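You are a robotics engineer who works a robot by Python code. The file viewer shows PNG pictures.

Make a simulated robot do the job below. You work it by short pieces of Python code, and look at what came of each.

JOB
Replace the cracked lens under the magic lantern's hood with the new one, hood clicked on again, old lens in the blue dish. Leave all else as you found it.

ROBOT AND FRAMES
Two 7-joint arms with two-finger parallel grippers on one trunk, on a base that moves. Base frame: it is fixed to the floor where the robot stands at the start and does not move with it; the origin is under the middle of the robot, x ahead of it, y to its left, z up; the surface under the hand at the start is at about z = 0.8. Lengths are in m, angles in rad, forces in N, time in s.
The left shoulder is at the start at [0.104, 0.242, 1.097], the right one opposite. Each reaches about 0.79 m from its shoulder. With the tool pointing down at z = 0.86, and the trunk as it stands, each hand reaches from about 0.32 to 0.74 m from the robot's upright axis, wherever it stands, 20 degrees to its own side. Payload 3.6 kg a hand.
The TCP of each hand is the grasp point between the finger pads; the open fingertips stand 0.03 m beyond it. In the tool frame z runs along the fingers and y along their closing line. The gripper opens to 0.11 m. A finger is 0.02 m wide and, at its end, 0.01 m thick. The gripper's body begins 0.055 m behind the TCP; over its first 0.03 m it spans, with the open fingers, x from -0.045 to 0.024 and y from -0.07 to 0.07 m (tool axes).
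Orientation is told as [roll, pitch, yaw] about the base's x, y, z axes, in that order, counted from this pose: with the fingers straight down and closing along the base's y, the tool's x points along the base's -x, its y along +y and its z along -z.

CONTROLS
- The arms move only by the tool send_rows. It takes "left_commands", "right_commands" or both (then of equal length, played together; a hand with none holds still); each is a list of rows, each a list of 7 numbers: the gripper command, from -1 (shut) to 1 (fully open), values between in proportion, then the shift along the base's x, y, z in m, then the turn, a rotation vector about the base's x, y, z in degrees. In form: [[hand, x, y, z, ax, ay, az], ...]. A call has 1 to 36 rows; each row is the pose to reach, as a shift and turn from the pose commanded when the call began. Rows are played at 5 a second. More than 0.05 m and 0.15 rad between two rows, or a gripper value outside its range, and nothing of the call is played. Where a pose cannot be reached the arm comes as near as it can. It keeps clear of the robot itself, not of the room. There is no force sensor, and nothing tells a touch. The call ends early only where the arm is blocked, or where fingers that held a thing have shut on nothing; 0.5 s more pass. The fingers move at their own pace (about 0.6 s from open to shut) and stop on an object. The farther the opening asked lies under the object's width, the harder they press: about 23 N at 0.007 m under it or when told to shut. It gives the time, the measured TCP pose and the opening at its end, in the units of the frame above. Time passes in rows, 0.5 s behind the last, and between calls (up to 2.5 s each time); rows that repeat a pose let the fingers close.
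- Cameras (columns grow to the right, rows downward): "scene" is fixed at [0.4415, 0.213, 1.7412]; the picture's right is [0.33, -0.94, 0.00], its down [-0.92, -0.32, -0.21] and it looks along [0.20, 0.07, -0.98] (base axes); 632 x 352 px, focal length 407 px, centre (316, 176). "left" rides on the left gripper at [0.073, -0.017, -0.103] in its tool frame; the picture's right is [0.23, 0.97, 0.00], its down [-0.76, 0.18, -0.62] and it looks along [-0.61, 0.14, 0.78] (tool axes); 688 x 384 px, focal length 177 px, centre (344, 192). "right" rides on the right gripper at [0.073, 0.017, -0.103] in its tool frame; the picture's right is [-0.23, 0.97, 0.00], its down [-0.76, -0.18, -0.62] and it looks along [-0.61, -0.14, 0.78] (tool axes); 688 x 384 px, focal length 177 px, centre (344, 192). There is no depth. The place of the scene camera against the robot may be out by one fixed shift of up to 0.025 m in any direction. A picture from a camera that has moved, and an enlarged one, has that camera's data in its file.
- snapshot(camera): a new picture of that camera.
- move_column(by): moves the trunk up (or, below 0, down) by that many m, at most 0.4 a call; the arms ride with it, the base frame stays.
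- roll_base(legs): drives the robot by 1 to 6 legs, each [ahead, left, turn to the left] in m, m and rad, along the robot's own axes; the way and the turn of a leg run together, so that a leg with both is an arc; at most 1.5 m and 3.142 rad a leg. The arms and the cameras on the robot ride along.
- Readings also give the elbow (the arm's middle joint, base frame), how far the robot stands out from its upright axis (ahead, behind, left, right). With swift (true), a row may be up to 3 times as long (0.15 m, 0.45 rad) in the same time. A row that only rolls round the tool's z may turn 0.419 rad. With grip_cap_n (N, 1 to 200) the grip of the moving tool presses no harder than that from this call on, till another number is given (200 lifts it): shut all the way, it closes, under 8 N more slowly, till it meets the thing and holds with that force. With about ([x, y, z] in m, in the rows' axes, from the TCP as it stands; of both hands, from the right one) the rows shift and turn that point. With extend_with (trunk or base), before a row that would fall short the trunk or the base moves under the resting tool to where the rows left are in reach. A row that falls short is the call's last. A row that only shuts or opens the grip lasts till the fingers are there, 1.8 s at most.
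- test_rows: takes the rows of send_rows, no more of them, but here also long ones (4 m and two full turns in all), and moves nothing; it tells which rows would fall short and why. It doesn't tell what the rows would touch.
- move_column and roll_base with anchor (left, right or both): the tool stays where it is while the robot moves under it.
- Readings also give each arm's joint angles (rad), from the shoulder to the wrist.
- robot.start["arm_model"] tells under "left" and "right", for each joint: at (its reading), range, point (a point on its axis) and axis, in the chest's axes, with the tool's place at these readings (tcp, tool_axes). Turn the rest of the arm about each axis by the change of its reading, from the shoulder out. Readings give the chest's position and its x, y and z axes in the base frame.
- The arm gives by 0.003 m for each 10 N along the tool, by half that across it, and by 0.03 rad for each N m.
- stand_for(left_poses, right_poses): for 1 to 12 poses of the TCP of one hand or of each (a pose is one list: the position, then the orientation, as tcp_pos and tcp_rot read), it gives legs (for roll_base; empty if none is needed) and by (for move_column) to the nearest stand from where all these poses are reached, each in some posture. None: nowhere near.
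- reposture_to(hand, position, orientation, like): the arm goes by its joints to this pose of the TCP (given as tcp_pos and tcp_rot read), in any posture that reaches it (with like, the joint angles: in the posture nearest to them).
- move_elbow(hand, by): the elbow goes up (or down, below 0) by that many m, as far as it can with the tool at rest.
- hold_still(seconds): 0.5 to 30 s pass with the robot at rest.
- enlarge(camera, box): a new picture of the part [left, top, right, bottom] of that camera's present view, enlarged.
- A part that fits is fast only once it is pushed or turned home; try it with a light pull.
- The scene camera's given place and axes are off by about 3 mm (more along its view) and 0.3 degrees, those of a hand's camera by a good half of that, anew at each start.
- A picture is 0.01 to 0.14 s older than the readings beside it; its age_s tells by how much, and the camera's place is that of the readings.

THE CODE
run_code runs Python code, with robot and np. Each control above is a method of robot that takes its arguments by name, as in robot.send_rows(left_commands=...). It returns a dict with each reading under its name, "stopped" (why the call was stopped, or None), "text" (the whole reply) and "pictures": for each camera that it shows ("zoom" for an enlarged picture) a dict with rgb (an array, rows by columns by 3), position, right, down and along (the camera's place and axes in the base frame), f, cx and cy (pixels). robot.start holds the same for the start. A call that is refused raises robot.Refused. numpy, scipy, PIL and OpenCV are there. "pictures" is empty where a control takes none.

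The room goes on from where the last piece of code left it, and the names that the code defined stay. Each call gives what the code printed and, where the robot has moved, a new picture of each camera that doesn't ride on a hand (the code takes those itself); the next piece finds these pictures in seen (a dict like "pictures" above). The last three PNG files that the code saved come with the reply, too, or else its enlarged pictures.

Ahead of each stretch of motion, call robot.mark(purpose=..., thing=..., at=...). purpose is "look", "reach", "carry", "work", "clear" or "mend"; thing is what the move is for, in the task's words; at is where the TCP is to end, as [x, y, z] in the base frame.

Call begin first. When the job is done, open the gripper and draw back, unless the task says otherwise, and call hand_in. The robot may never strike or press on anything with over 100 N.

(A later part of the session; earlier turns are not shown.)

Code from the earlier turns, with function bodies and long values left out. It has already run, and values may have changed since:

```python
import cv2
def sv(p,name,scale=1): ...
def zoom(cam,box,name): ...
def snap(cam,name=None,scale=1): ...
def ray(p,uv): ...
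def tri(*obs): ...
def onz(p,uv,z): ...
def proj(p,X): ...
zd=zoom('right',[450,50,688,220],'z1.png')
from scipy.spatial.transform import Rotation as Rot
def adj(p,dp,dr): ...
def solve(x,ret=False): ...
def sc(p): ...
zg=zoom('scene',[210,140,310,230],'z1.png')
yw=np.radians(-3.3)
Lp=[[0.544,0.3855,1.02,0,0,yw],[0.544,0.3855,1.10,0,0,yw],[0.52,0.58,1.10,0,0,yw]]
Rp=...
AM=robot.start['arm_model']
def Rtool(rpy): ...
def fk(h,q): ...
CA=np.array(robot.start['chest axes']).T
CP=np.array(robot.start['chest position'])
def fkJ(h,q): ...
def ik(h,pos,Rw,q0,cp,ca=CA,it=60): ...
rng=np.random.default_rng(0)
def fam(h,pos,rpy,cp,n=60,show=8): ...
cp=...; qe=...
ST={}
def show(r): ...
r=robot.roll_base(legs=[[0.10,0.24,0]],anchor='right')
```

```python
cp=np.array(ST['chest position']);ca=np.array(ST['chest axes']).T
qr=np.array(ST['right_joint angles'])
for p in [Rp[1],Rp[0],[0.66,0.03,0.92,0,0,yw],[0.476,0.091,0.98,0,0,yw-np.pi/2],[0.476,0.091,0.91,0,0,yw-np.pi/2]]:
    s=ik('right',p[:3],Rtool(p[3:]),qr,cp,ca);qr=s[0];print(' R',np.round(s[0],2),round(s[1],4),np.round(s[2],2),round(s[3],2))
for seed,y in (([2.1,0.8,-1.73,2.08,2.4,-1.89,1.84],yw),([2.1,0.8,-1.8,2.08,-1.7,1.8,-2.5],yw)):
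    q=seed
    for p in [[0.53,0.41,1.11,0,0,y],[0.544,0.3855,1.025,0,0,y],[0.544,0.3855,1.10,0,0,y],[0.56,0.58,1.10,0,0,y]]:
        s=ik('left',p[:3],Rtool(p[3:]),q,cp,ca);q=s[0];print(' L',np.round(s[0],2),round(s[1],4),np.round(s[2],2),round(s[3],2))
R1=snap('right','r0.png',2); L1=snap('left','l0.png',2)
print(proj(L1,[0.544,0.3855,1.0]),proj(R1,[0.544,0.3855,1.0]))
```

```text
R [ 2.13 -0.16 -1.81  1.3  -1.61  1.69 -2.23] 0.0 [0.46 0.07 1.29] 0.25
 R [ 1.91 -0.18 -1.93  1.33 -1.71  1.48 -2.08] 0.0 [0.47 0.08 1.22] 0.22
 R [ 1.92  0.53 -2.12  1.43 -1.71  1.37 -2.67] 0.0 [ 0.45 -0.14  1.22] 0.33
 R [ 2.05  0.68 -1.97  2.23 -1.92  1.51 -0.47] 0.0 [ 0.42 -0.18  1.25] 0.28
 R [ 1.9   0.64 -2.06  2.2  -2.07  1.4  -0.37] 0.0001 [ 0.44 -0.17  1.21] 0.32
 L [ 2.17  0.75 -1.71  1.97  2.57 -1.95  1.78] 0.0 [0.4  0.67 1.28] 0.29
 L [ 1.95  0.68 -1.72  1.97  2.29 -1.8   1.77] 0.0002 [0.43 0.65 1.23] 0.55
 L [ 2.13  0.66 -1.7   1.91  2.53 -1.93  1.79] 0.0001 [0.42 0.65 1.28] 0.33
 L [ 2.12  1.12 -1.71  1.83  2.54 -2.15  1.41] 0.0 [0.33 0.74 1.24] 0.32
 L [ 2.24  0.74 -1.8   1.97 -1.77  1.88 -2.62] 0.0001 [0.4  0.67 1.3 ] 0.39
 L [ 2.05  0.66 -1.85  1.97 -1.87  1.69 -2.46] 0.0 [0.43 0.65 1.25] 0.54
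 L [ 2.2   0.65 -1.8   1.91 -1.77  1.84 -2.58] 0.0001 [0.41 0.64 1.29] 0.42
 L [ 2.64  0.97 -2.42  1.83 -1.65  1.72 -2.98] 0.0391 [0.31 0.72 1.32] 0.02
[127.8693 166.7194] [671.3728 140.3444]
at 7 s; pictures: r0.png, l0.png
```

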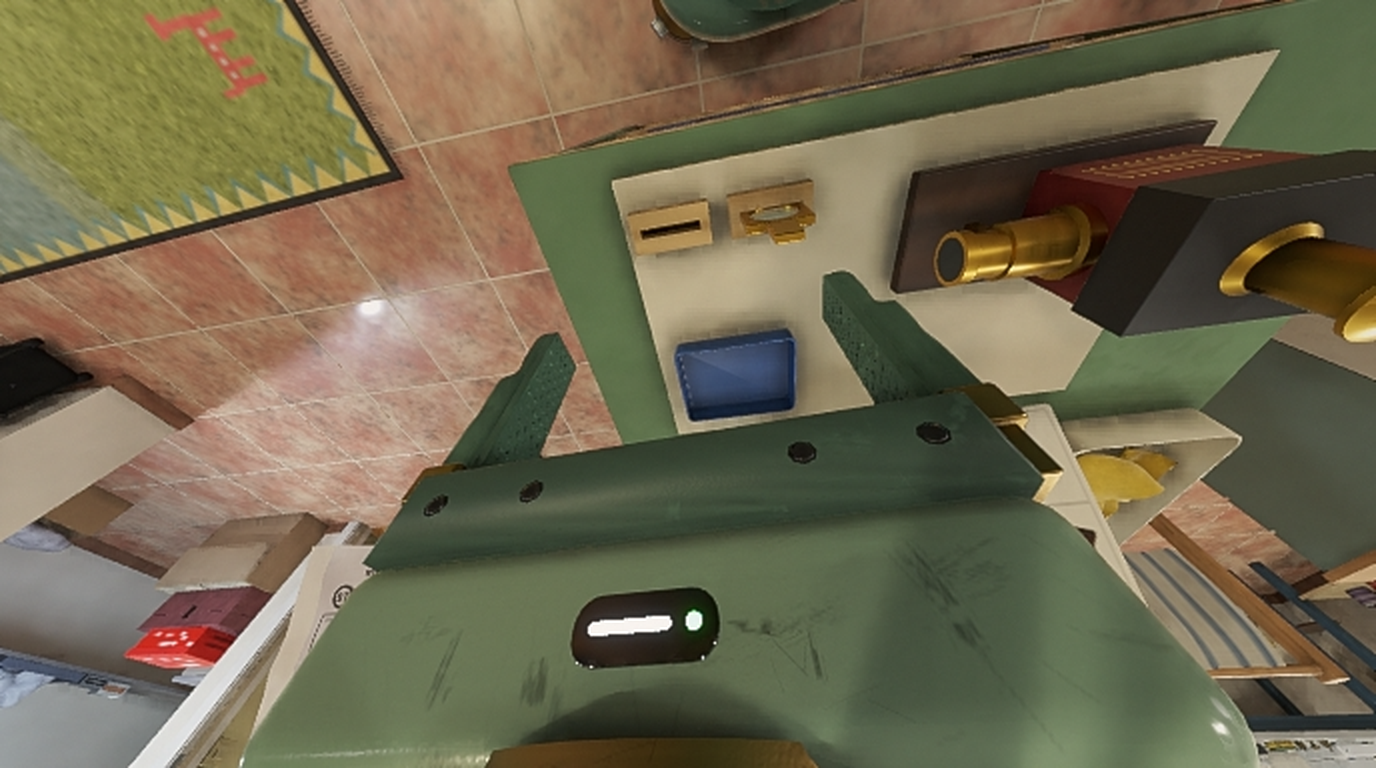

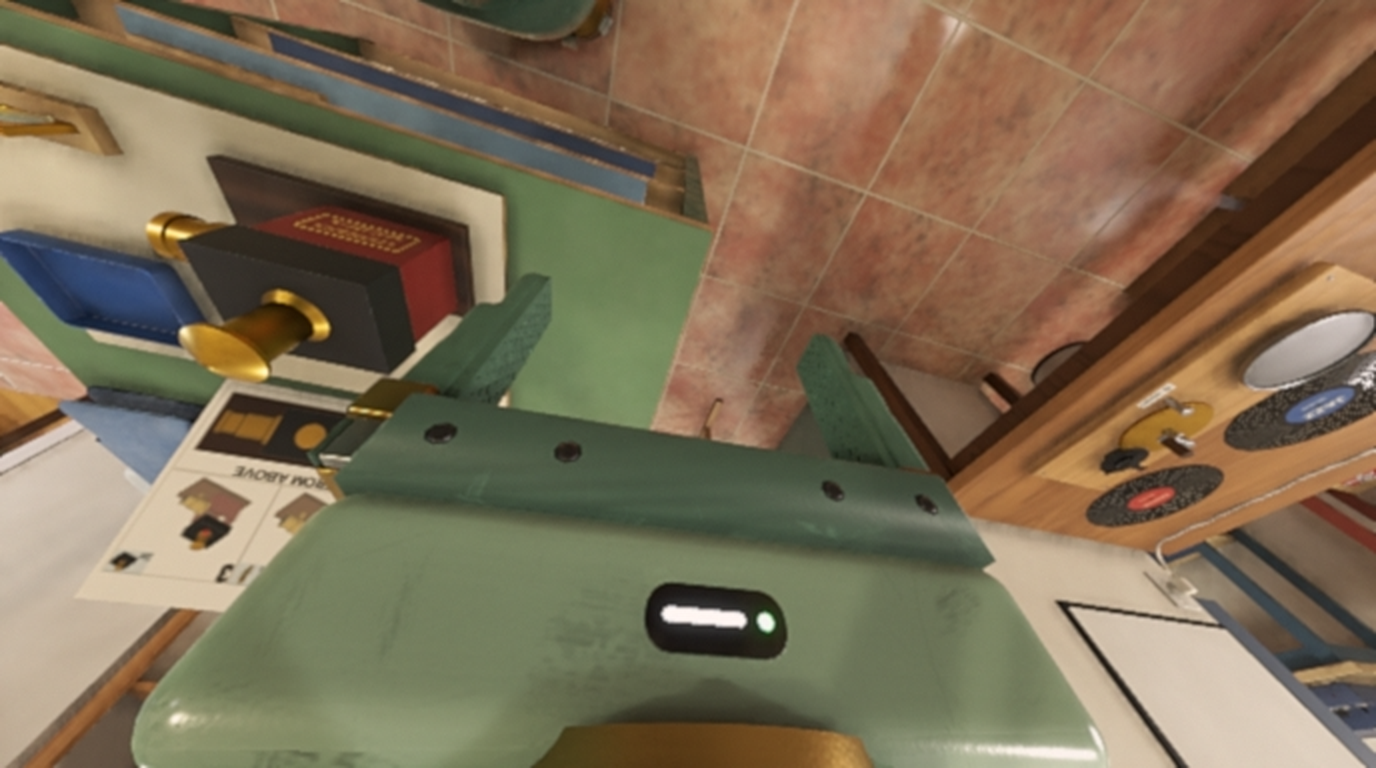

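```python
zl1=zoom('left',[65,85,255,200],'z1.png');zr1=zoom('right',[490,55,688,180],'z2.png');zl2=zoom('left',[80,135,180,195],'z3.png')
```

```text
at 7 s; pictures: z1.png, z2.png, z3.png
```

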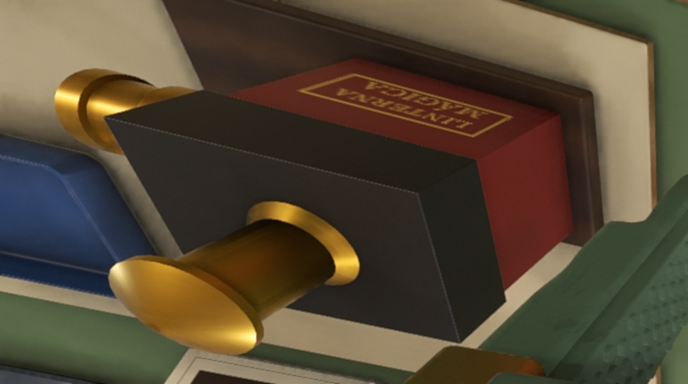

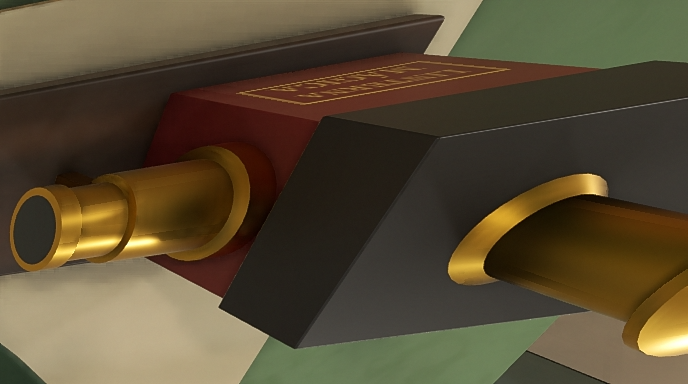

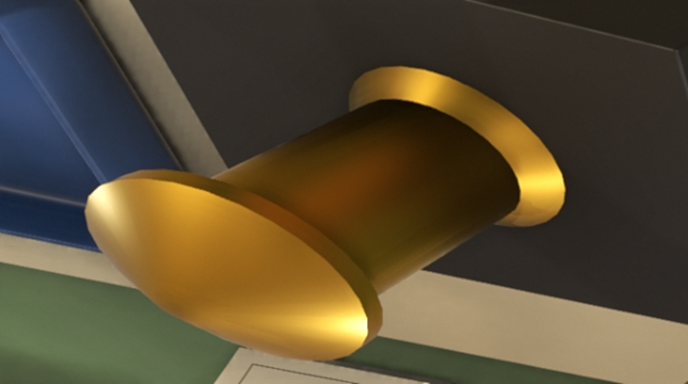

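```python
print('hood -yf top',tri((zl1,(105,117)),(zr1,(438,137)),(sc(zg),(373,318))))
print('hood +yf top',tri((zl1,(417,193)),(sc(zg),(132,211))))
print('hood +yb top',tri((zl1,(457,342)),(sc(zg),(215,36))))
print('hood -yb top',tri((zr1,(297,348)),(sc(zg),(446,131))))
print('hood -yf bot',tri((zl1,(203,90)),(zr1,(323,117)),(zd,(579,135))))
print('hood +yf bot',tri((zl1,(476,160)),(zr1,(655,61))))
print('body -yf bot',tri((zl1,(355,58)),(zr1,(174,94))))
print('body +yf bot',tri((zl1,(559,113)),(zr1,(420,52))))
print('base +yf',tri((zl1,(581,97)),(zr1,(444,17))))
print('cap c',tri((zl2,(228,267)),(sc(zg),(269,144))))
def overlay(p,curves,name,s=2):
    im=cv2.resize(np.ascontiguousarray(p['rgb']).astype(np.uint8),None,fx=s,fy=s,interpolation=cv2.INTER_CUBIC)
    for c in curves:
        uv=np.array([proj(p,X) for X in c])*s
        cv2.polylines(im,[np.round(uv*16).astype(np.int32)],False,(0,255,255),1,cv2.LINE_AA,4)
    sv(im,name)
def circ(c,r):return [np.array(c)+r*np.array([np.cos(t),np.sin(t),0]) for t in np.linspace(0,2*np.pi,60)]
c=tri((zl2,(228,267)),(sc(zg),(269,144)))[0]
overlay(zl2,[circ(c,0.025),circ(c-[0,0,0.003],0.025),circ([c[0],c[1],0.971],0.018)],'z1.png')
```

```text
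hood -yf top (array([0.4927, 0.3245, 0.9657]), array([0.0036, 0.0013, 0.0038]))
hood +yf top (array([0.5013, 0.4519, 0.9662]), array([0.0016, 0.0016]))
hood +yb top (array([0.596 , 0.4459, 0.9671]), array([0.0007, 0.0007]))
hood -yb top (array([0.5879, 0.3202, 0.9666]), array([0.0002, 0.0002]))
hood -yf bot (array([0.4938, 0.327 , 0.9212]), array([0.0013, 0.0009, 0.0006]))
hood +yf bot (array([0.5017, 0.4529, 0.9217]), array([0.0009, 0.0009]))
body -yf bot (array([0.4971, 0.3303, 0.8312]), array([0.0007, 0.0007]))
body +yf bot (array([0.5033, 0.4519, 0.8352]), array([0.0005, 0.0005]))
base +yf (array([0.4912, 0.4638, 0.8275]), array([0.0005, 0.0005]))
cap c (array([0.5449, 0.3866, 1.0261]), array([0.0003, 0.0003]))
at 7 s; pictures: z1.png
```

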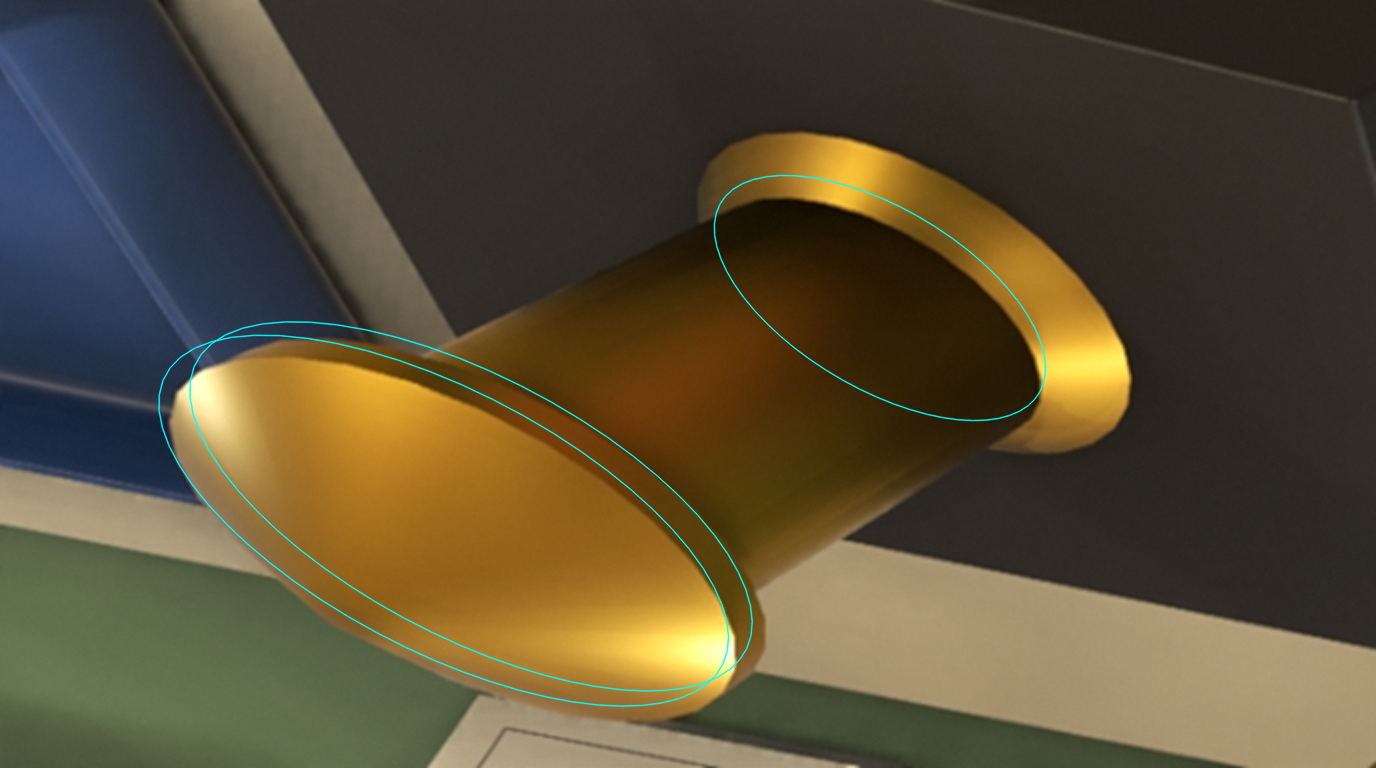

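```python
robot.mark(purpose='reach',thing="magic lantern's hood",at=[0.545,0.386,1.02])
s=ik('left',[0.54,0.40,1.115],Rtool([0,0,yw]),[2.17,0.75,-1.71,1.97,2.57,-1.95,1.78],cp,ca);print(s)
try:
    r=robot.reposture_to(hand='left',position=[0.54,0.40,1.115],orientation=[0,0,float(yw)],like=[float(v) for v in s[0]]);show(r)
    L2=snap('left','l0.png',2)
except robot.Refused as e:print('refused',e)
```

```text
(array([ 2.1703,  0.7049, -1.7094,  1.9147,  2.5793, -1.9572,  1.7748]), np.float64(1.104151833420511e-06), array([0.4087, 0.6572, 1.2852]), np.float64(0.2830552620743352))
refused it found no way there; nothing moved
at 7 s; pictures: scene
```

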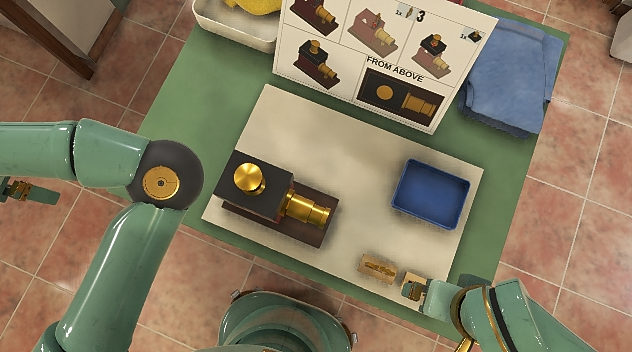

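```python
p0=np.array(ST['left_tcp_pos'])
for tgt,rv in (([0.54,0.40,1.115],[0,0,-3.3]),([0.545,0.386,1.02],[0,0,-3.3]),([0.545,0.386,1.02],[0,0,-60]),([0.60,0.55,1.115],[0,0,-3.3])):
    r=robot.test_rows(left_commands=[[1,*map(float,np.array(tgt)-p0),*rv]]);print(tgt,rv,r['text'],'\n')
```

```text
[0.54, 0.4, 1.115] [0, 0, -3.3] left hand would fall short: row 1 (row 1: joint 1, 2 at its end (1 is at the shoulder); short by 0.178 m and 0.017 rad; another posture of the arm reaches the last pose; with extend_with the robot looks for a place from which the rows are in reach) 

[0.545, 0.386, 1.02] [0, 0, -3.3] left hand would fall short: row 1 (row 1: joint 2, 3 at its end (1 is at the shoulder); short by 0.192 m and 0.035 rad; another posture of the arm reaches the last pose; with extend_with the robot looks for a place from which the rows are in reach) 

[0.545, 0.386, 1.02] [0, 0, -60] left hand would fall short: row 1 (row 1: joint 2, 3 at its end (1 is at the shoulder); short by 0.192 m and 0.559 rad; another posture of the arm reaches the last pose; with extend_with the robot looks for a place from which the rows are in reach) 

[0.6, 0.55, 1.115] [0, 0, -3.3] every row is in reach
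at 7 s; pictures: scene
```

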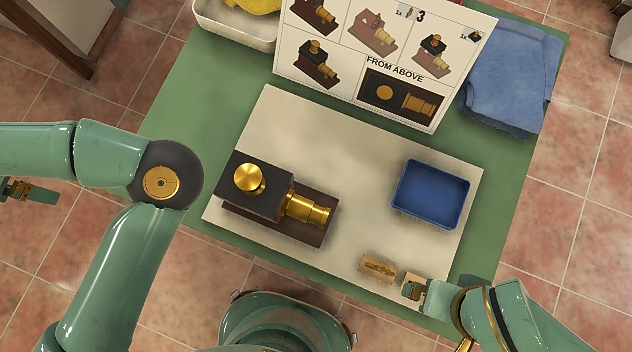

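```python
q0=np.array(ST['left_joint angles'])
def dev(h,q0,q1,n=15):
    X=np.array([cp+ca@fkJ(h,q0+(q1-q0)*t)[0] for t in np.linspace(0,1,n)]);a,b=X[0],X[-1]
    t=np.clip((X-a)@(b-a)/((b-a)@(b-a)),0,1)
    return np.linalg.norm(X-a-t[:,None]*(b-a),axis=1).max(),min(a[2],b[2])-X[:,2].min()
rg=np.array(AM['left']['range']);out=[]
for tgt in ([0.54,0.40,1.10],[0.56,0.52,1.04]):
  o=[]
  for y in (0,-1.0,1.0):
    for _ in range(120):
        s=ik('left',tgt,Rtool([0,0,y]),rng.uniform(rg[:,0],rg[:,1]),cp,ca)
        if s[1]<1e-3:o.append((dev('left',q0,s[0]),y,s))
  o.sort(key=lambda a:a[0][0]);print(tgt)
  for d,y,s in o[:10]:print(np.round(d,2),y,np.round(s[0],2),np.round(s[2],2),round(s[3],2))
```

```text
[0.54, 0.4, 1.1]
[0.39 0.03] 0 [-0.8   2.48  1.17  1.94  2.54 -1.7   1.65] [0.4  0.65 1.32] 0.09
[0.39 0.03] -1.0 [-0.82  2.47  1.19  1.94  2.54 -1.72  0.67] [0.4  0.65 1.32] 0.1
[0.39 0.02] 1.0 [-0.72  2.5   1.07  1.94  2.56 -1.62  2.59] [0.39 0.64 1.34] 0.06
[0.39 0.01] 1.0 [-0.66  2.53  0.99  1.94  2.57 -1.55  2.53] [0.38 0.64 1.35] 0.03
[0.39 0.01] -1.0 [-0.65  2.54  0.98  1.94  2.58 -1.54  0.52] [0.38 0.63 1.35] 0.03
[0.39 0.05] 1.0 [-0.99  2.43  1.41  1.94  2.53 -1.91  2.82] [0.41 0.66 1.28] 0.13
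[0.39 0.  ] 0 [ 1.6   0.63 -1.04  1.93  2.84 -2.76  2.5 ] [0.44 0.64 1.16] 0.02
[0.39 0.05] 0 [-1.02  2.43  1.45  1.94  2.53 -1.94  1.84] [0.41 0.66 1.27] 0.13
[0.39 0.  ] -1.0 [ 1.6   0.63 -1.04  1.93  2.84 -2.76  1.5 ] [0.44 0.64 1.16] 0.02
[0.39 0.  ] -1.0 [ 1.6   0.63 -1.04  1.93  2.84 -2.76  1.5 ] [0.44 0.64 1.16] 0.02
[0.56, 0.52, 1.04]
[0.33 0.  ] 0 [ 1.26  0.87 -0.78  1.93  2.7  -2.84  2.18] [0.38 0.7  1.1 ] 0.02
[0.33 0.  ] 0 [ 1.26  0.87 -0.78  1.93  2.7  -2.84  2.18] [0.38 0.7  1.1 ] 0.02
[0.33 0.  ] 0 [ 1.26  0.87 -0.78  1.93  2.7  -2.84  2.18] [0.38 0.7  1.1 ] 0.02
[0.33 0.  ] 0 [ 1.26  0.87 -0.78  1.93  2.7  -2.84  2.18] [0.38 0.7  1.1 ] 0.02
[0.33 0.  ] 0 [ 1.26  0.87 -0.78  1.93  2.7  -2.84  2.18] [0.38 0.7  1.1 ] 0.02
[0.33 0.  ] -1.0 [ 1.26  0.87 -0.78  1.93  2.7  -2.84  1.18] [0.38 0.7  1.1 ] 0.02
[0.33 0.  ] -1.0 [ 1.26  0.87 -0.78  1.93  2.7  -2.84  1.18] [0.38 0.7  1.1 ] 0.02
[0.33 0.  ] -1.0 [ 1.26  0.87 -0.78  1.93  2.7  -2.84  1.18] [0.38 0.7  1.1 ] 0.02
[0.34 0.  ] 0 [ 1.28  0.89 -0.82  1.93  2.63 -2.76  2.1 ] [0.38 0.71 1.11] 0.11
[0.34 0.  ] 1.0 [-0.75  2.23  0.88  1.93  2.36 -1.57  2.3 ] [0.35 0.71 1.29] 0.34
at 7 s; pictures: none, as the robot has not moved
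```

```python
def rv_between(rpy0,R1): return np.degrees(Rot.from_matrix(R1@Rtool(rpy0).T).as_rotvec())
G=np.array([0.5448,0.3862,0.997])
for th in (70,60):
  for ph in (-30,-45,-60,-75,-93):
    Rg=Rtool([0,-np.radians(th),np.radians(ph)]);d=Rg[:,2];rv=rv_between(ST['left_tcp_rot'],Rg)
    W=[G-0.09*d,G,G+[0,0,0.07],G+[0,0.17,0.07]]
    r=robot.test_rows(left_commands=[[1,*map(float,w-p0),*map(float,rv)] for w in W]);print(th,ph,np.round(d,2),r['text'],'\n')
```

```text
70 -30 [ 0.81 -0.47 -0.34] left hand would fall short: row 1, 2, 3, 4 (row 1: joint 2, 4, 6 at its end (1 is at the shoulder); short by 0.199 m and 0.873 rad; another posture of the arm reaches the last pose; with extend_with the robot looks for a place from which the rows are in reach) 

70 -45 [ 0.66 -0.66 -0.34] left hand would fall short: row 1, 2, 3, 4 (row 1: joint 4 at its end (1 is at the shoulder); short by 0.143 m and 0.716 rad; another posture of the arm reaches the last pose; with extend_with the robot looks for a place from which the rows are in reach) 

70 -60 [ 0.47 -0.81 -0.34] left hand would fall short: row 2, 3 (row 2: joint 2, 3 at its end (1 is at the shoulder); short by 0.015 m and 0.0 rad; another posture of the arm reaches the last pose; with extend_with the robot looks for a place from which the rows are in reach) 

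70 -75 [ 0.24 -0.91 -0.34] every row is in reach 

70 -93 [-0.05 -0.94 -0.34] every row is in reach 

60 -30 [ 0.75 -0.43 -0.5 ] left hand would fall short: row 1, 2, 3, 4 (row 1: joint 2, 4 at its end (1 is at the shoulder); short by 0.17 m and 0.646 rad; another posture of the arm reaches the last pose; with extend_with the robot looks for a place from which the rows are in reach) 

60 -45 [ 0.61 -0.61 -0.5 ] left hand would fall short: row 1, 2, 3, 4 (row 1: joint 4 at its end (1 is at the shoulder); short by 0.126 m and 0.576 rad; another posture of the arm reaches the last pose; with extend_with the robot looks for a place from which the rows are in reach) 

60 -60 [ 0.43 -0.75 -0.5 ] left hand would fall short: row 2, 3 (row 2: joint 2, 3 at its end (1 is at the shoulder); short by 0.032 m and 0.0 rad; another posture of the arm reaches the last pose; with extend_with the robot looks for a place from which the rows are in reach) 

60 -75 [ 0.22 -0.84 -0.5 ] left hand would fall short: row 2, 3 (row 2: joint 2, 3 at its end (1 is at the shoulder); short by 0.005 m and 0.0 rad; another posture of the arm reaches the last pose; with extend_with the robot looks for a place from which the rows are in reach) 

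60 -93 [-0.05 -0.86 -0.5 ] every row is in reach
at 7 s; pictures: scene
```

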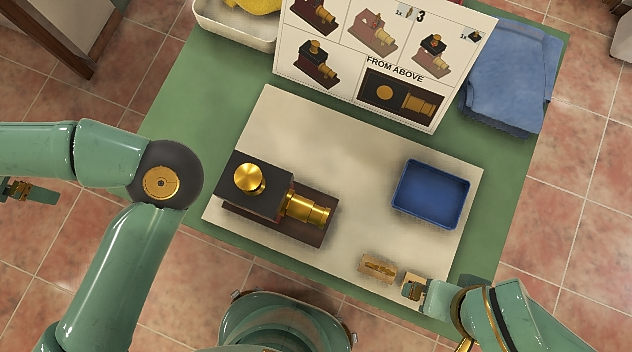

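```python
from scipy.spatial.transform import Slerp
Rg=Rtool([0,-np.radians(70),np.radians(-93.3)]);dG=Rg[:,2];Rl0=Rtool(ST['left_tcp_rot'])
rv=rv_between(ST['left_tcp_rot'],Rg);print(rv,np.linalg.norm(rv))
pre=G-0.10*dG;q=q0.copy()
for t in np.linspace(0,1,21):
    Rm=Rot.from_rotvec(np.radians(rv)*t).as_matrix()@Rl0;p=p0+(pre-p0)*t
    s=ik('left',p,Rm,q,cp,ca);q=s[0]
    if round(t*20)%4==0:print(np.round(p,2),np.round(q,2),np.round(s[2],2),round(s[1],4))
for p in (G,G+[0,0,0.07],G+[0,0.17,0.07]):
    s=ik('left',p,Rg,q,cp,ca);q=s[0];print(np.round(p,2),np.round(q,2),np.round(s[2],2),round(s[1],4))
o=[]
for _ in range(200):
    s=ik('left',pre,Rg,rng.uniform(rg[:,0],rg[:,1]),cp,ca)
    if s[1]<1e-3 and s[2][1]>0.5:o.append((dev('left',q0,s[0]),s))
o.sort(key=lambda a:a[0][0])
for d,s in o[:8]:print(np.round(d,2),np.round(s[0],2),np.round(s[2],2),round(s[3],2))
W=[pre,G,G+[0,-0.02,0],G+[0,0,0.08],G+[0,-0.015,0.08],G+[0,0.2,0.08],G+[0,0,0.08],G+[0,0,-0.02]]
print(robot.test_rows(left_commands=[[1,*map(float,w-p0),*map(float,rv)] for w in W])['text'])
```

```text
[-56.3828 -53.1722 -80.2761] 111.58202941062169
[0.4  0.7  1.14] [ 1.91 -0.23  1.21  2.09 -1.11 -2.29 -1.11] [0.48 0.43 1.25] 0.0
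[0.43 0.66 1.12] [ 2.03 -0.29  1.41  2.14 -0.97 -2.39 -1.25] [0.47 0.42 1.27] 0.0
[0.46 0.61 1.09] [ 2.12 -0.3   1.64  2.15 -0.82 -2.49 -1.39] [0.46 0.41 1.3 ] 0.0
[0.49 0.57 1.07] [ 2.18 -0.26  1.9   2.09 -0.68 -2.59 -1.53] [0.46 0.42 1.31] 0.0
[0.52 0.52 1.05] [ 2.18 -0.2   2.14  1.95 -0.58 -2.67 -1.66] [0.46 0.44 1.3 ] 0.0
[0.55 0.48 1.03] [ 2.13 -0.13  2.36  1.73 -0.52 -2.76 -1.75] [0.47 0.46 1.28] 0.0
[0.54 0.39 1.  ] [ 2.08 -0.38  2.46  1.86 -0.4  -2.62 -1.86] [0.46 0.38 1.26] 0.0007
[0.54 0.39 1.07] [ 2.29 -0.38  2.48  1.92 -0.47 -2.65 -1.73] [0.44 0.38 1.32] 0.0002
[0.54 0.56 1.07] [ 2.22  0.09  2.34  1.6  -0.66 -2.82 -1.65] [0.46 0.53 1.31] 0.0001
[0.24 0.  ] [ 0.61  0.39  0.24  1.73  2.84 -2.64  0.15] [0.33 0.6  0.93] 0.02
[0.24 0.  ] [ 0.61  0.39  0.24  1.73  2.84 -2.64  0.15] [0.33 0.6  0.93] 0.02
[0.24 0.  ] [ 0.61  0.39  0.24  1.73  2.84 -2.64  0.15] [0.33 0.6  0.93] 0.02
[0.24 0.  ] [ 0.61  0.39  0.24  1.73  2.84 -2.64  0.15] [0.33 0.6  0.93] 0.02
[0.24 0.  ] [ 0.61  0.39  0.24  1.73  2.84 -2.64  0.15] [0.33 0.6  0.93] 0.02
[0.24 0.  ] [ 0.61  0.39  0.24  1.73  2.84 -2.64  0.15] [0.33 0.6  0.93] 0.02
[0.24 0.  ] [ 0.61  0.39  0.24  1.73  2.84 -2.64  0.15] [0.33 0.6  0.93] 0.02
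[0.24 0.  ] [ 0.61  0.39  0.24  1.73  2.84 -2.64  0.15] [0.33 0.6  0.93] 0.02
every row is in reach
at 7 s; pictures: scene
```

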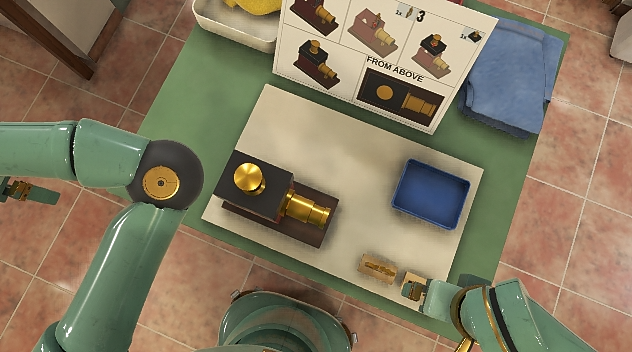

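```python
CMD={h:[np.array(ST[h+'_tcp_pos'],float),Rtool(ST[h+'_tcp_rot']),1.0] for h in('left','right')}
def gv(w):return float(np.clip(w/0.055-1,-1,1))
def mkrows(h,wps,v=0.04,w=0.12,blend=0.03,ease=True):
    # wps: list of (pos,R or None,grip or None); corners are rounded
    P=[CMD[h][0]];Rs=[CMD[h][1]];Gs=[CMD[h][2]]
    for p,Rm,g in wps:
        P.append(np.array(p,float));Rs.append(Rs[-1] if Rm is None else Rm);Gs.append(Gs[-1] if g is None else g)
    L=[max(np.linalg.norm(P[i+1]-P[i])/v,Rot.from_matrix(Rs[i+1]@Rs[i].T).magnitude()/w,1e-6) for i in range(len(wps))]
    S=np.r_[0,np.cumsum(L)];sl=Slerp(S,Rot.from_matrix(Rs));P=np.array(P)
    n=max(1,int(np.ceil(S[-1]+(1.0 if ease else -1e-6))));st=np.ones(n)
    if ease and n>2:st[0]=st[-1]=0.5
    T=np.minimum(np.cumsum(st)/st.sum()*S[-1],S[-1]);rows=[]
    for t in T:
        b=min(blend/v,t,S[-1]-t);tt=np.linspace(t-b,t+b,9)
        p=np.array([np.interp(tt,S,P[:,k]).mean() for k in range(3)])
        rv=np.degrees(Rot.from_matrix(sl(t).as_matrix()@Rs[0].T).as_rotvec())
        rows.append([float(np.interp(t,S,Gs)),*map(float,p-P[0]),*map(float,rv)])
    return rows,[P[-1],Rs[-1],Gs[-1]]
def brief(r,hs):
    ST.update({k:v for k,v in r.items() if k!='pictures'})
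    if r['stopped'] or 'short' in r['text']:print('!!',r['stopped'],r['text'])
    for h in hs:print(h,'t',r['clock'],'pos',np.array(r[h+'_tcp_pos']),'cmd',CMD[h][0],'rot',r[h+'_tcp_rot'],'roterr',np.round(np.degrees(Rot.from_matrix(Rtool(r[h+'_tcp_rot'])@CMD[h][1].T).as_rotvec()),2),'w',r[h+'_gripper_width'],'\n   q',r[h+'_joint angles'],'elbow',r[h+'_elbow'],'chest',r['chest position'])
def go(h,wps,test=False,**k):
    rows,end=mkrows(h,wps,**{a:k.pop(a) for a in list(k) if a in('v','w','blend','ease')})
    t=robot.test_rows(**{h+'_commands':rows})['text']
    if test or 'every row' not in t:print(len(rows),'TEST',t);return None
    r=robot.send_rows(**{h+'_commands':rows},**k);CMD[h]=end;brief(r,[h]);return r
Rg=Rtool([0,-np.radians(72),np.radians(-89)]);dG=Rg[:,2]
rv=rv_between(ST['left_tcp_rot'],Rg)
W=[G-0.08*dG,G,G+[0,-0.01,0],G+[0,0,0.07],G+[0,0.2,0.07],G+[0,0,0.07],G+[0,0,-0.02]]
t=robot.test_rows(left_commands=[[1,*map(float,w-p0),*map(float,rv)] for w in W])['text'];print(t)
if 'every row' in t:
    robot.mark(purpose='reach',thing="magic lantern's hood",at=list(map(float,G)))
    r=go('left',[(G-0.08*dG,Rg,gv(0.085))],w=0.135)
    L2=snap('left','l0.png',2);zr2=zoom('right',[490,55,688,180],'z2.png')
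```

```text
every row is in reach
left t 11.1 pos [0.5442 0.4621 1.0213] cmd [0.5435 0.4623 1.0217] rot [0.005, -1.256, -1.558] roterr [ 0.04 -0.09  0.01] w 0.0846 
   q [2.169, -0.12, 2.457, 1.84, -0.663, -2.543, -1.95] elbow [0.4681, 0.4573, 1.2937] chest [0.1562, 0.2354, 1.1807]
at 11 s; pictures: scene, l0.png, z2.png
```

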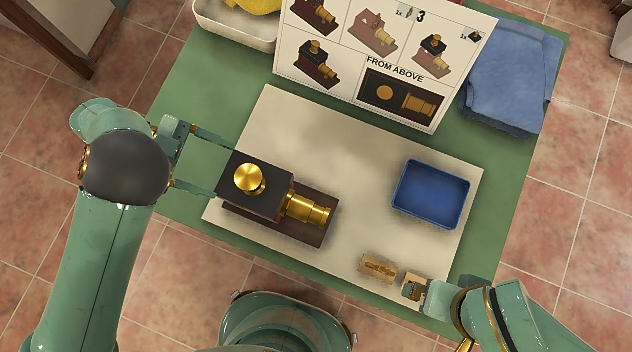

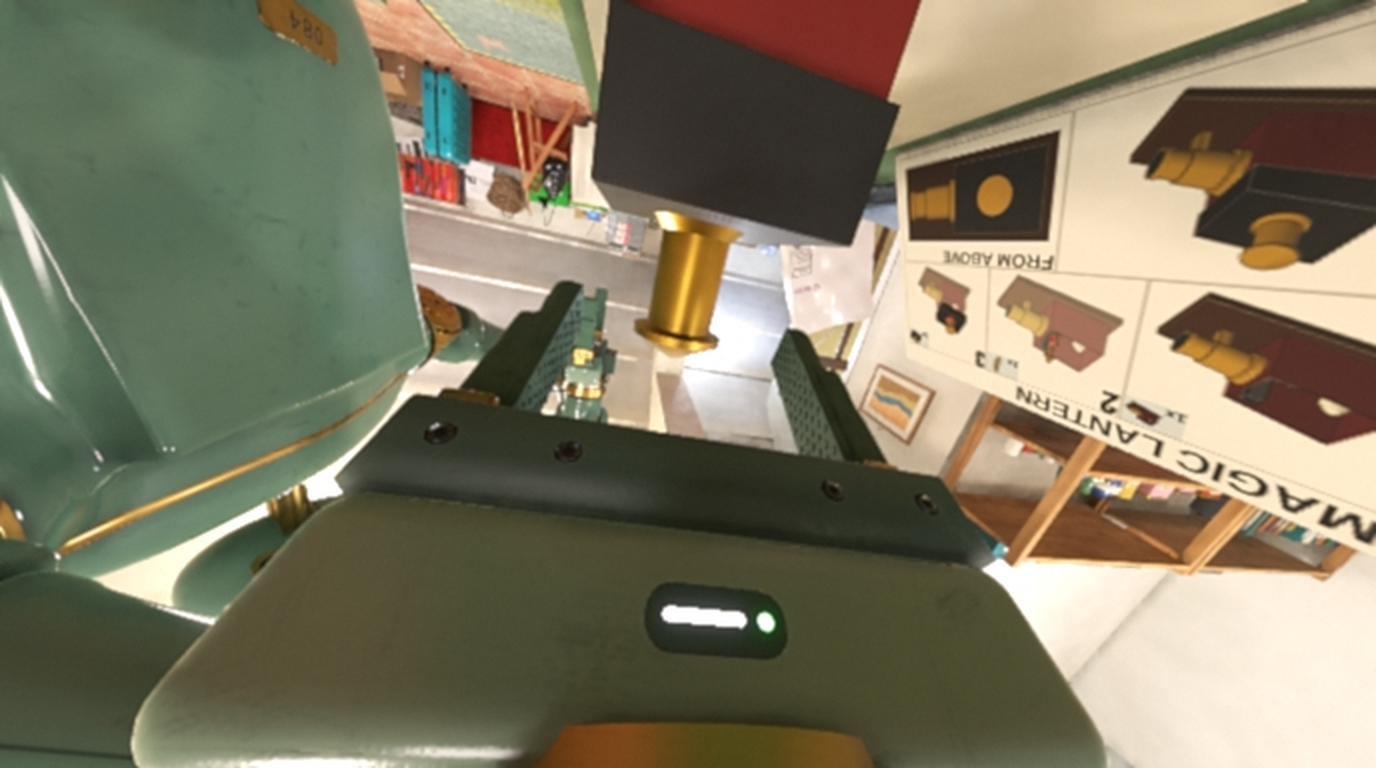

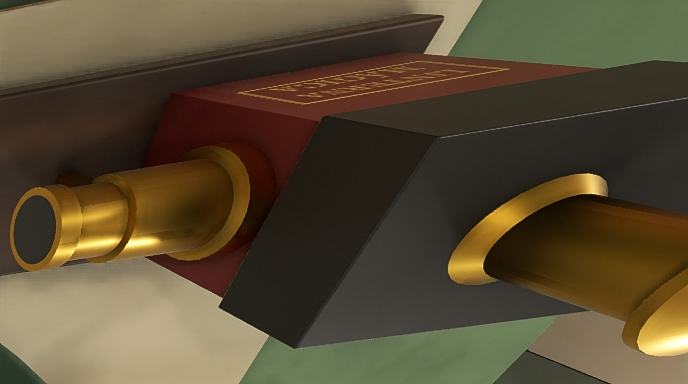

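```python
z=zoom('left',[440,100,688,280],'z3.png');sv(z['rgb'][::-1,::-1],'z3.png',2)
zl3=zoom('left',[270,95,430,190],'z1.png')
overlay(zl3,[circ([G[0],G[1],1.0235],0.025),circ([G[0],G[1],0.972],0.018)],'z1.png')
zs=zoom('scene',[150,110,300,225],'z2.png')
tp=np.array(ST['left_tcp_pos']);Rm=Rtool(ST['left_tcp_rot'])
cur=[[tp+Rm@[x,sg*0.0423,zz] for x,zz in((-0.01,-0.03),(-0.01,0.03),(0.01,0.03),(0.01,-0.03))] for sg in(-1,1)]
overlay(sc(zs),cur+[circ([G[0],G[1],1.026],0.025)],'z2.png')
```

```text
at 11 s; pictures: z3.png, z1.png, z2.png
```

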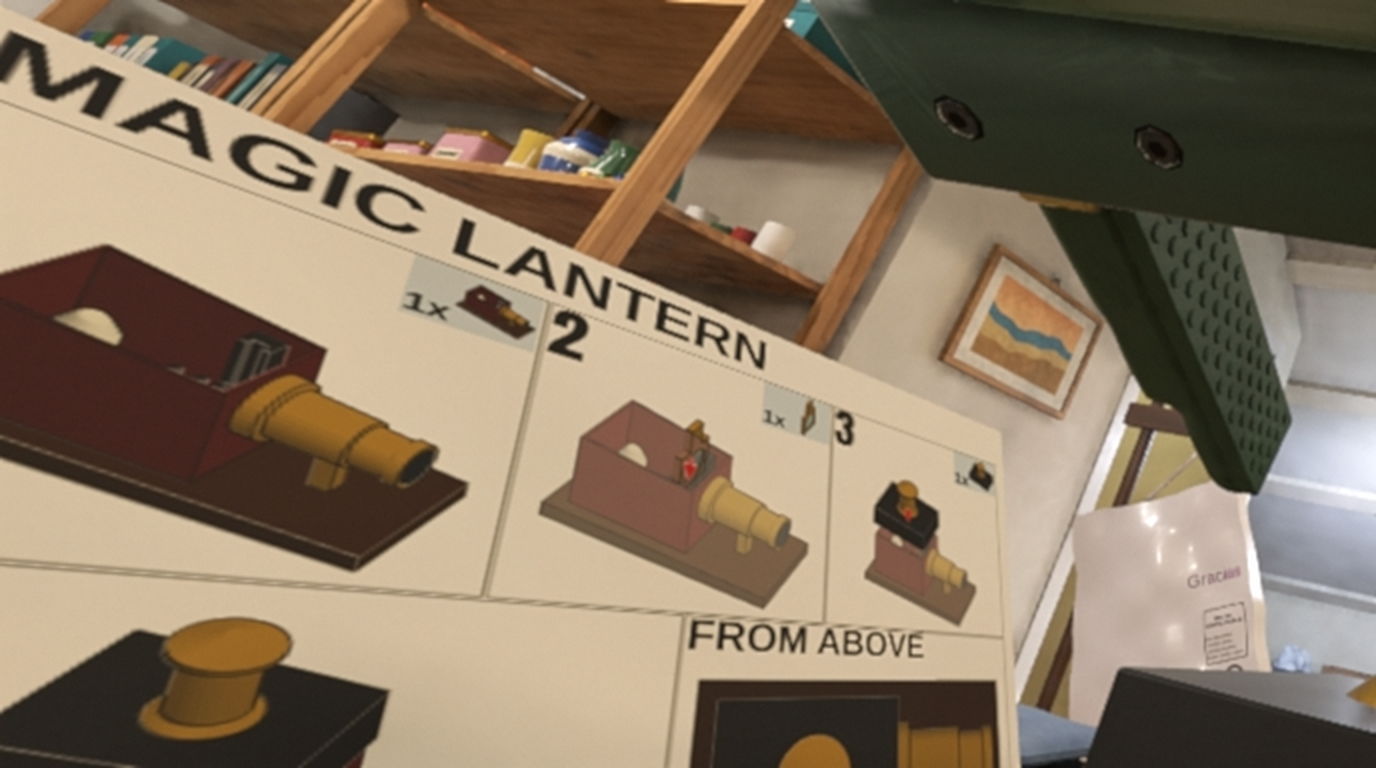

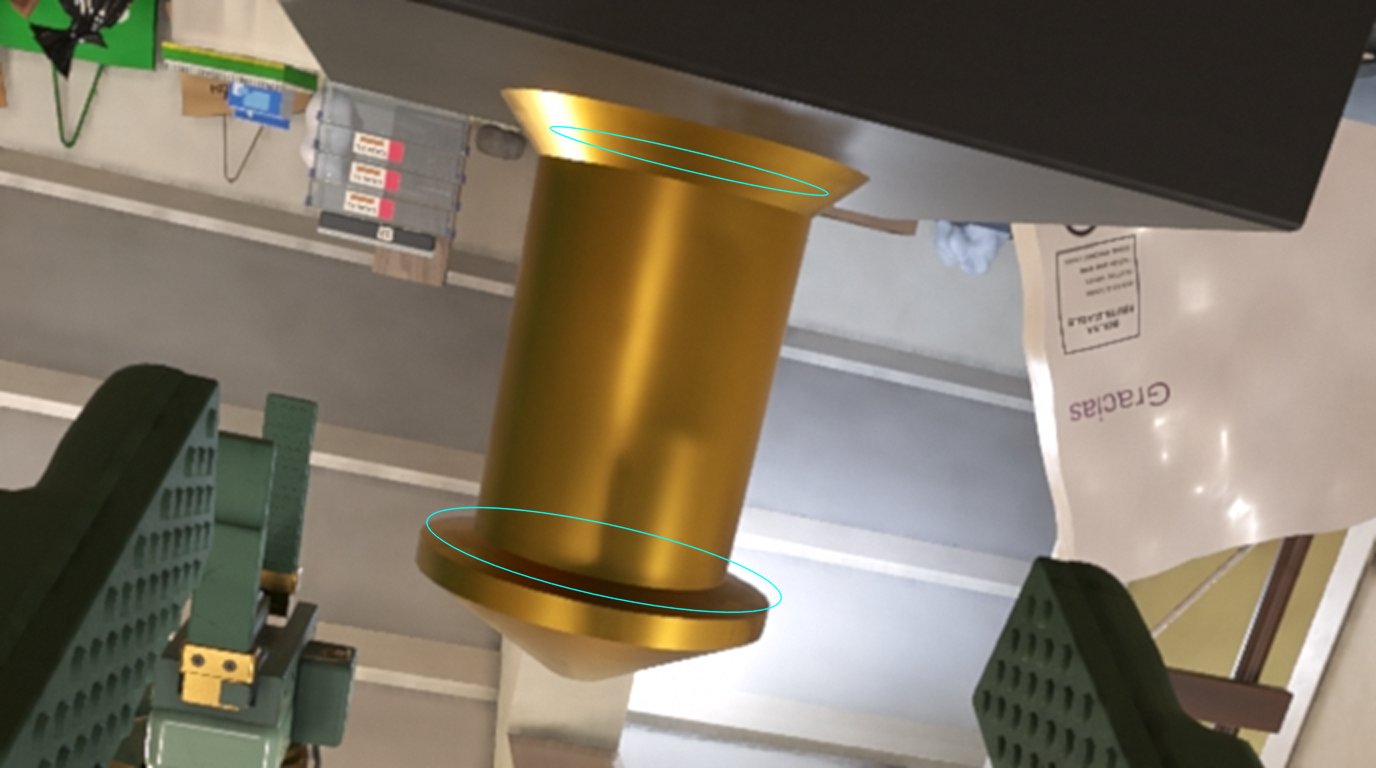

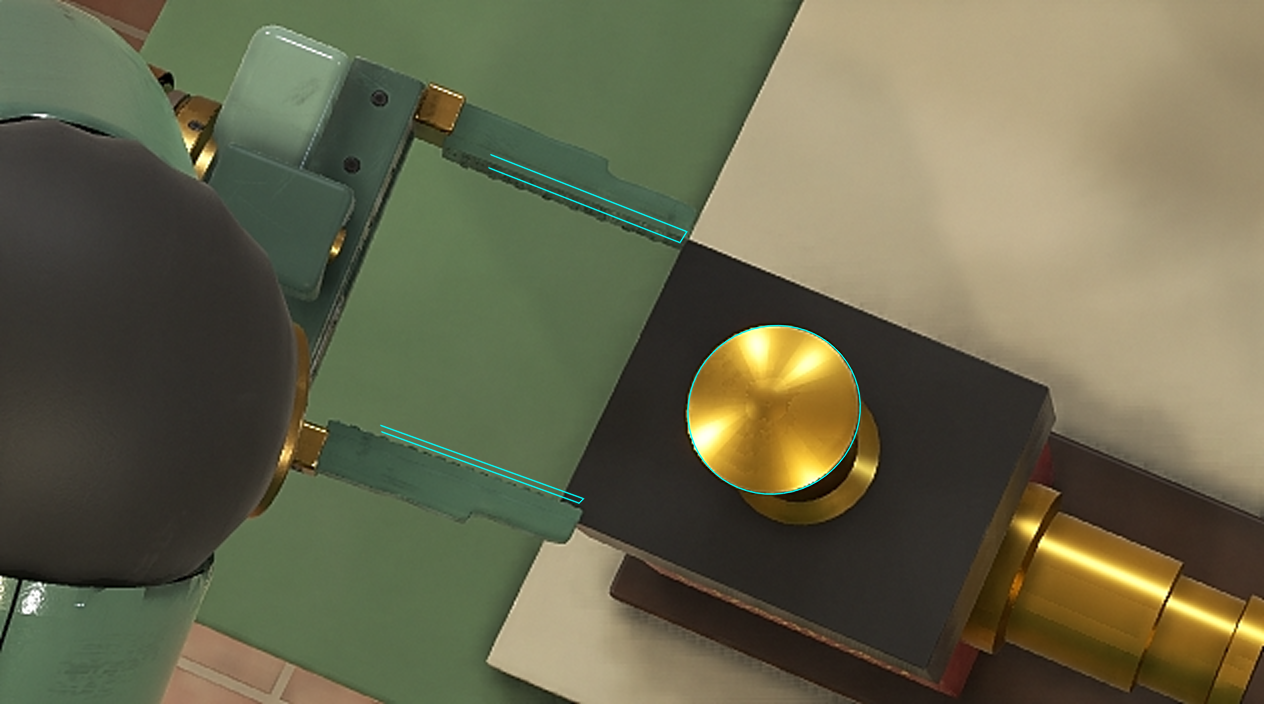

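```python
G=np.array([0.5445,0.3865,0.999])
r=go('left',[(G,None,gv(0.07))],v=0.025)
def grip(h,g,**k):
    r=robot.send_rows(**{h+'_commands':[[float(g),0,0,0,0,0,0]]},**k);CMD[h][2]=g;brief(r,[h]);return r
if r and not r['stopped']:
    r=grip('left',-1)
    L3=snap('left','l0.png',2);zr3=zoom('right',[490,55,688,180],'z2.png');zs3=zoom('scene',[200,130,360,260],'z3.png')
    GRIP0=dict(ST)
```

```text
left t 12.6 pos [0.545  0.3848 0.9984] cmd [0.5445 0.3865 0.999 ] rot [-0.002, -1.257, -1.552] roterr [-0.02  0.04 -0.03] w 0.0714 
   q [2.145, -0.305, 2.559, 1.911, -0.553, -2.436, -2.011] elbow [0.463, 0.4009, 1.2791] chest [0.1562, 0.2353, 1.1807]
left t 13.6 pos [0.546  0.3852 0.9993] cmd [0.5445 0.3865 0.999 ] rot [-0.002, -1.257, -1.552] roterr [-0.02  0.04 -0.03] w 0.0353 
   q [2.147, -0.305, 2.559, 1.909, -0.552, -2.435, -2.007] elbow [0.4639, 0.3985, 1.2792] chest [0.1564, 0.2351, 1.1807]
at 14 s; pictures: scene, l0.png, z2.png, z3.png
```

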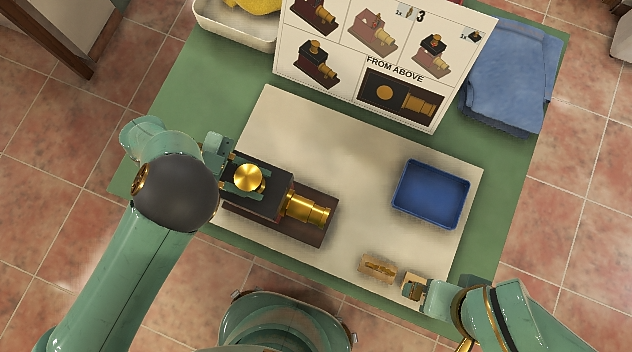

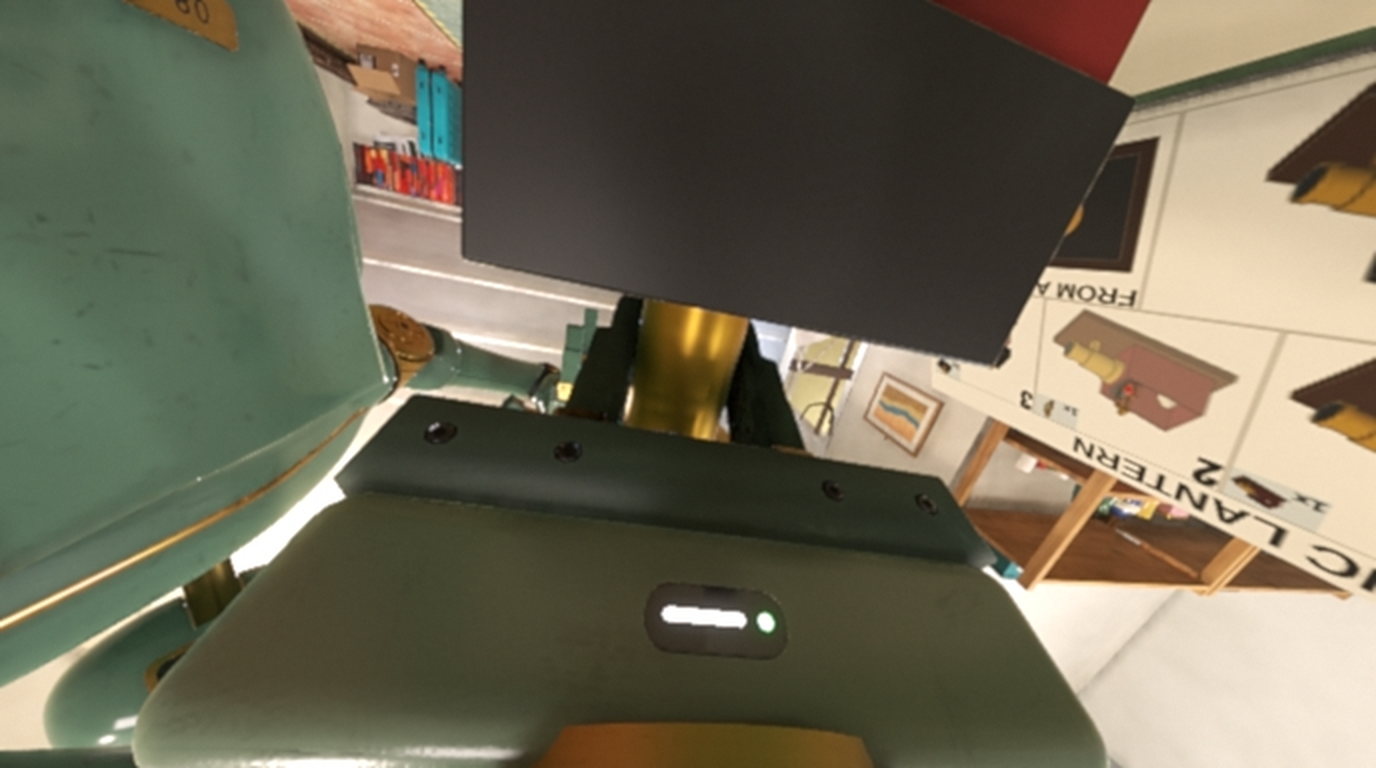

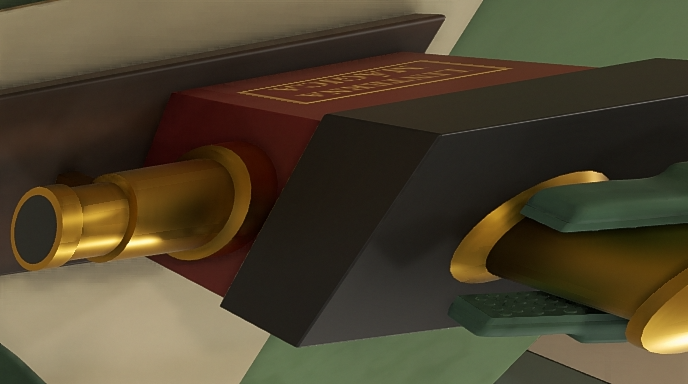

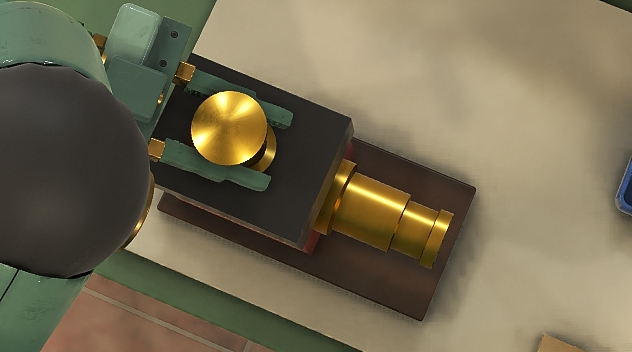

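```python
robot.mark(purpose='work',thing="magic lantern's hood",at=list(map(float,G+[0,0,0.02])))
r=go('left',[(G+[0,0,0.02],None,None)],v=0.005)
L4=snap('left','l0.png',1);zr4=zoom('right',[490,55,688,180],'z2.png');zs4=zoom('scene',[200,130,360,260],'z3.png')
```

```text
left t 15.0 pos [0.5447 0.3878 1.0197] cmd [0.5445 0.3865 1.019 ] rot [-0.005, -1.257, -1.547] roterr [-0.02  0.09  0.09] w 0.0353 
   q [2.208, -0.307, 2.559, 1.939, -0.572, -2.447, -1.976] elbow [0.4545, 0.3969, 1.2964] chest [0.1563, 0.2354, 1.1807]
at 15 s; pictures: scene, l0.png, z2.png, z3.png
```

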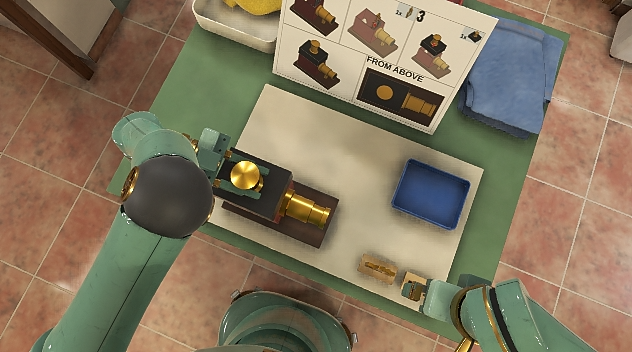

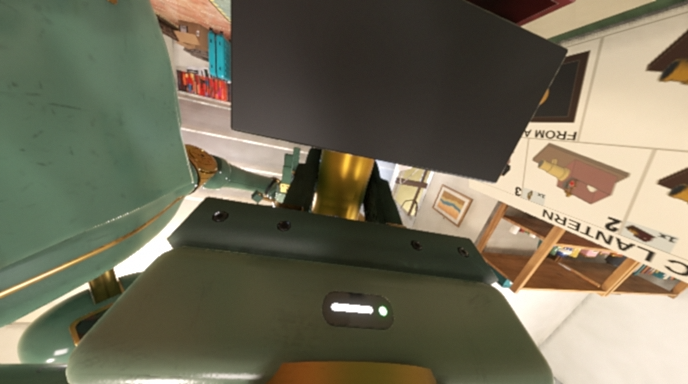

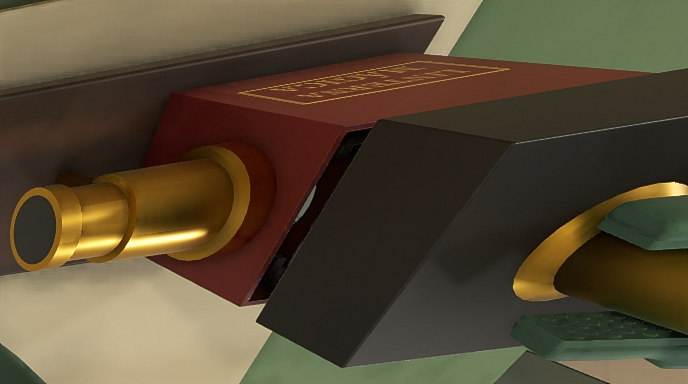

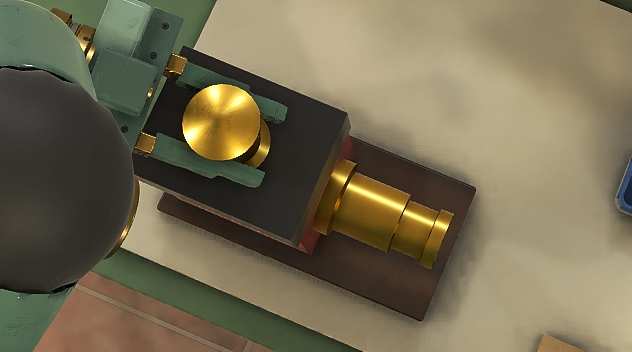

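```python
PARK=G+[-0.01,0.19,0.068]
robot.mark(purpose='carry',thing="magic lantern's hood",at=list(map(float,PARK)))
r=go('left',[(G+[0,0,0.068],None,None),(PARK,None,None)],v=0.03,blend=0.02)
zr5=zoom('right',[490,55,688,180],'z2.png');zs5=zoom('scene',[222,155,312,230],'z3.png');sv(zs5,'z3.png',2);sv(zr5,'z2.png',2)
L5=snap('left','l0.png',1)
```

```text
left t 17.3 pos [0.5349 0.5783 1.0682] cmd [0.5345 0.5765 1.067 ] rot [-0.003, -1.257, -1.549] roterr [-0.02  0.05  0.09] w 0.0353 
   q [2.271, 0.192, 2.367, 1.628, -0.841, -2.672, -1.77] elbow [0.4462, 0.5585, 1.3177] chest [0.1563, 0.2353, 1.1807]
at 17 s; pictures: scene, z3.png, z2.png, l0.png
```

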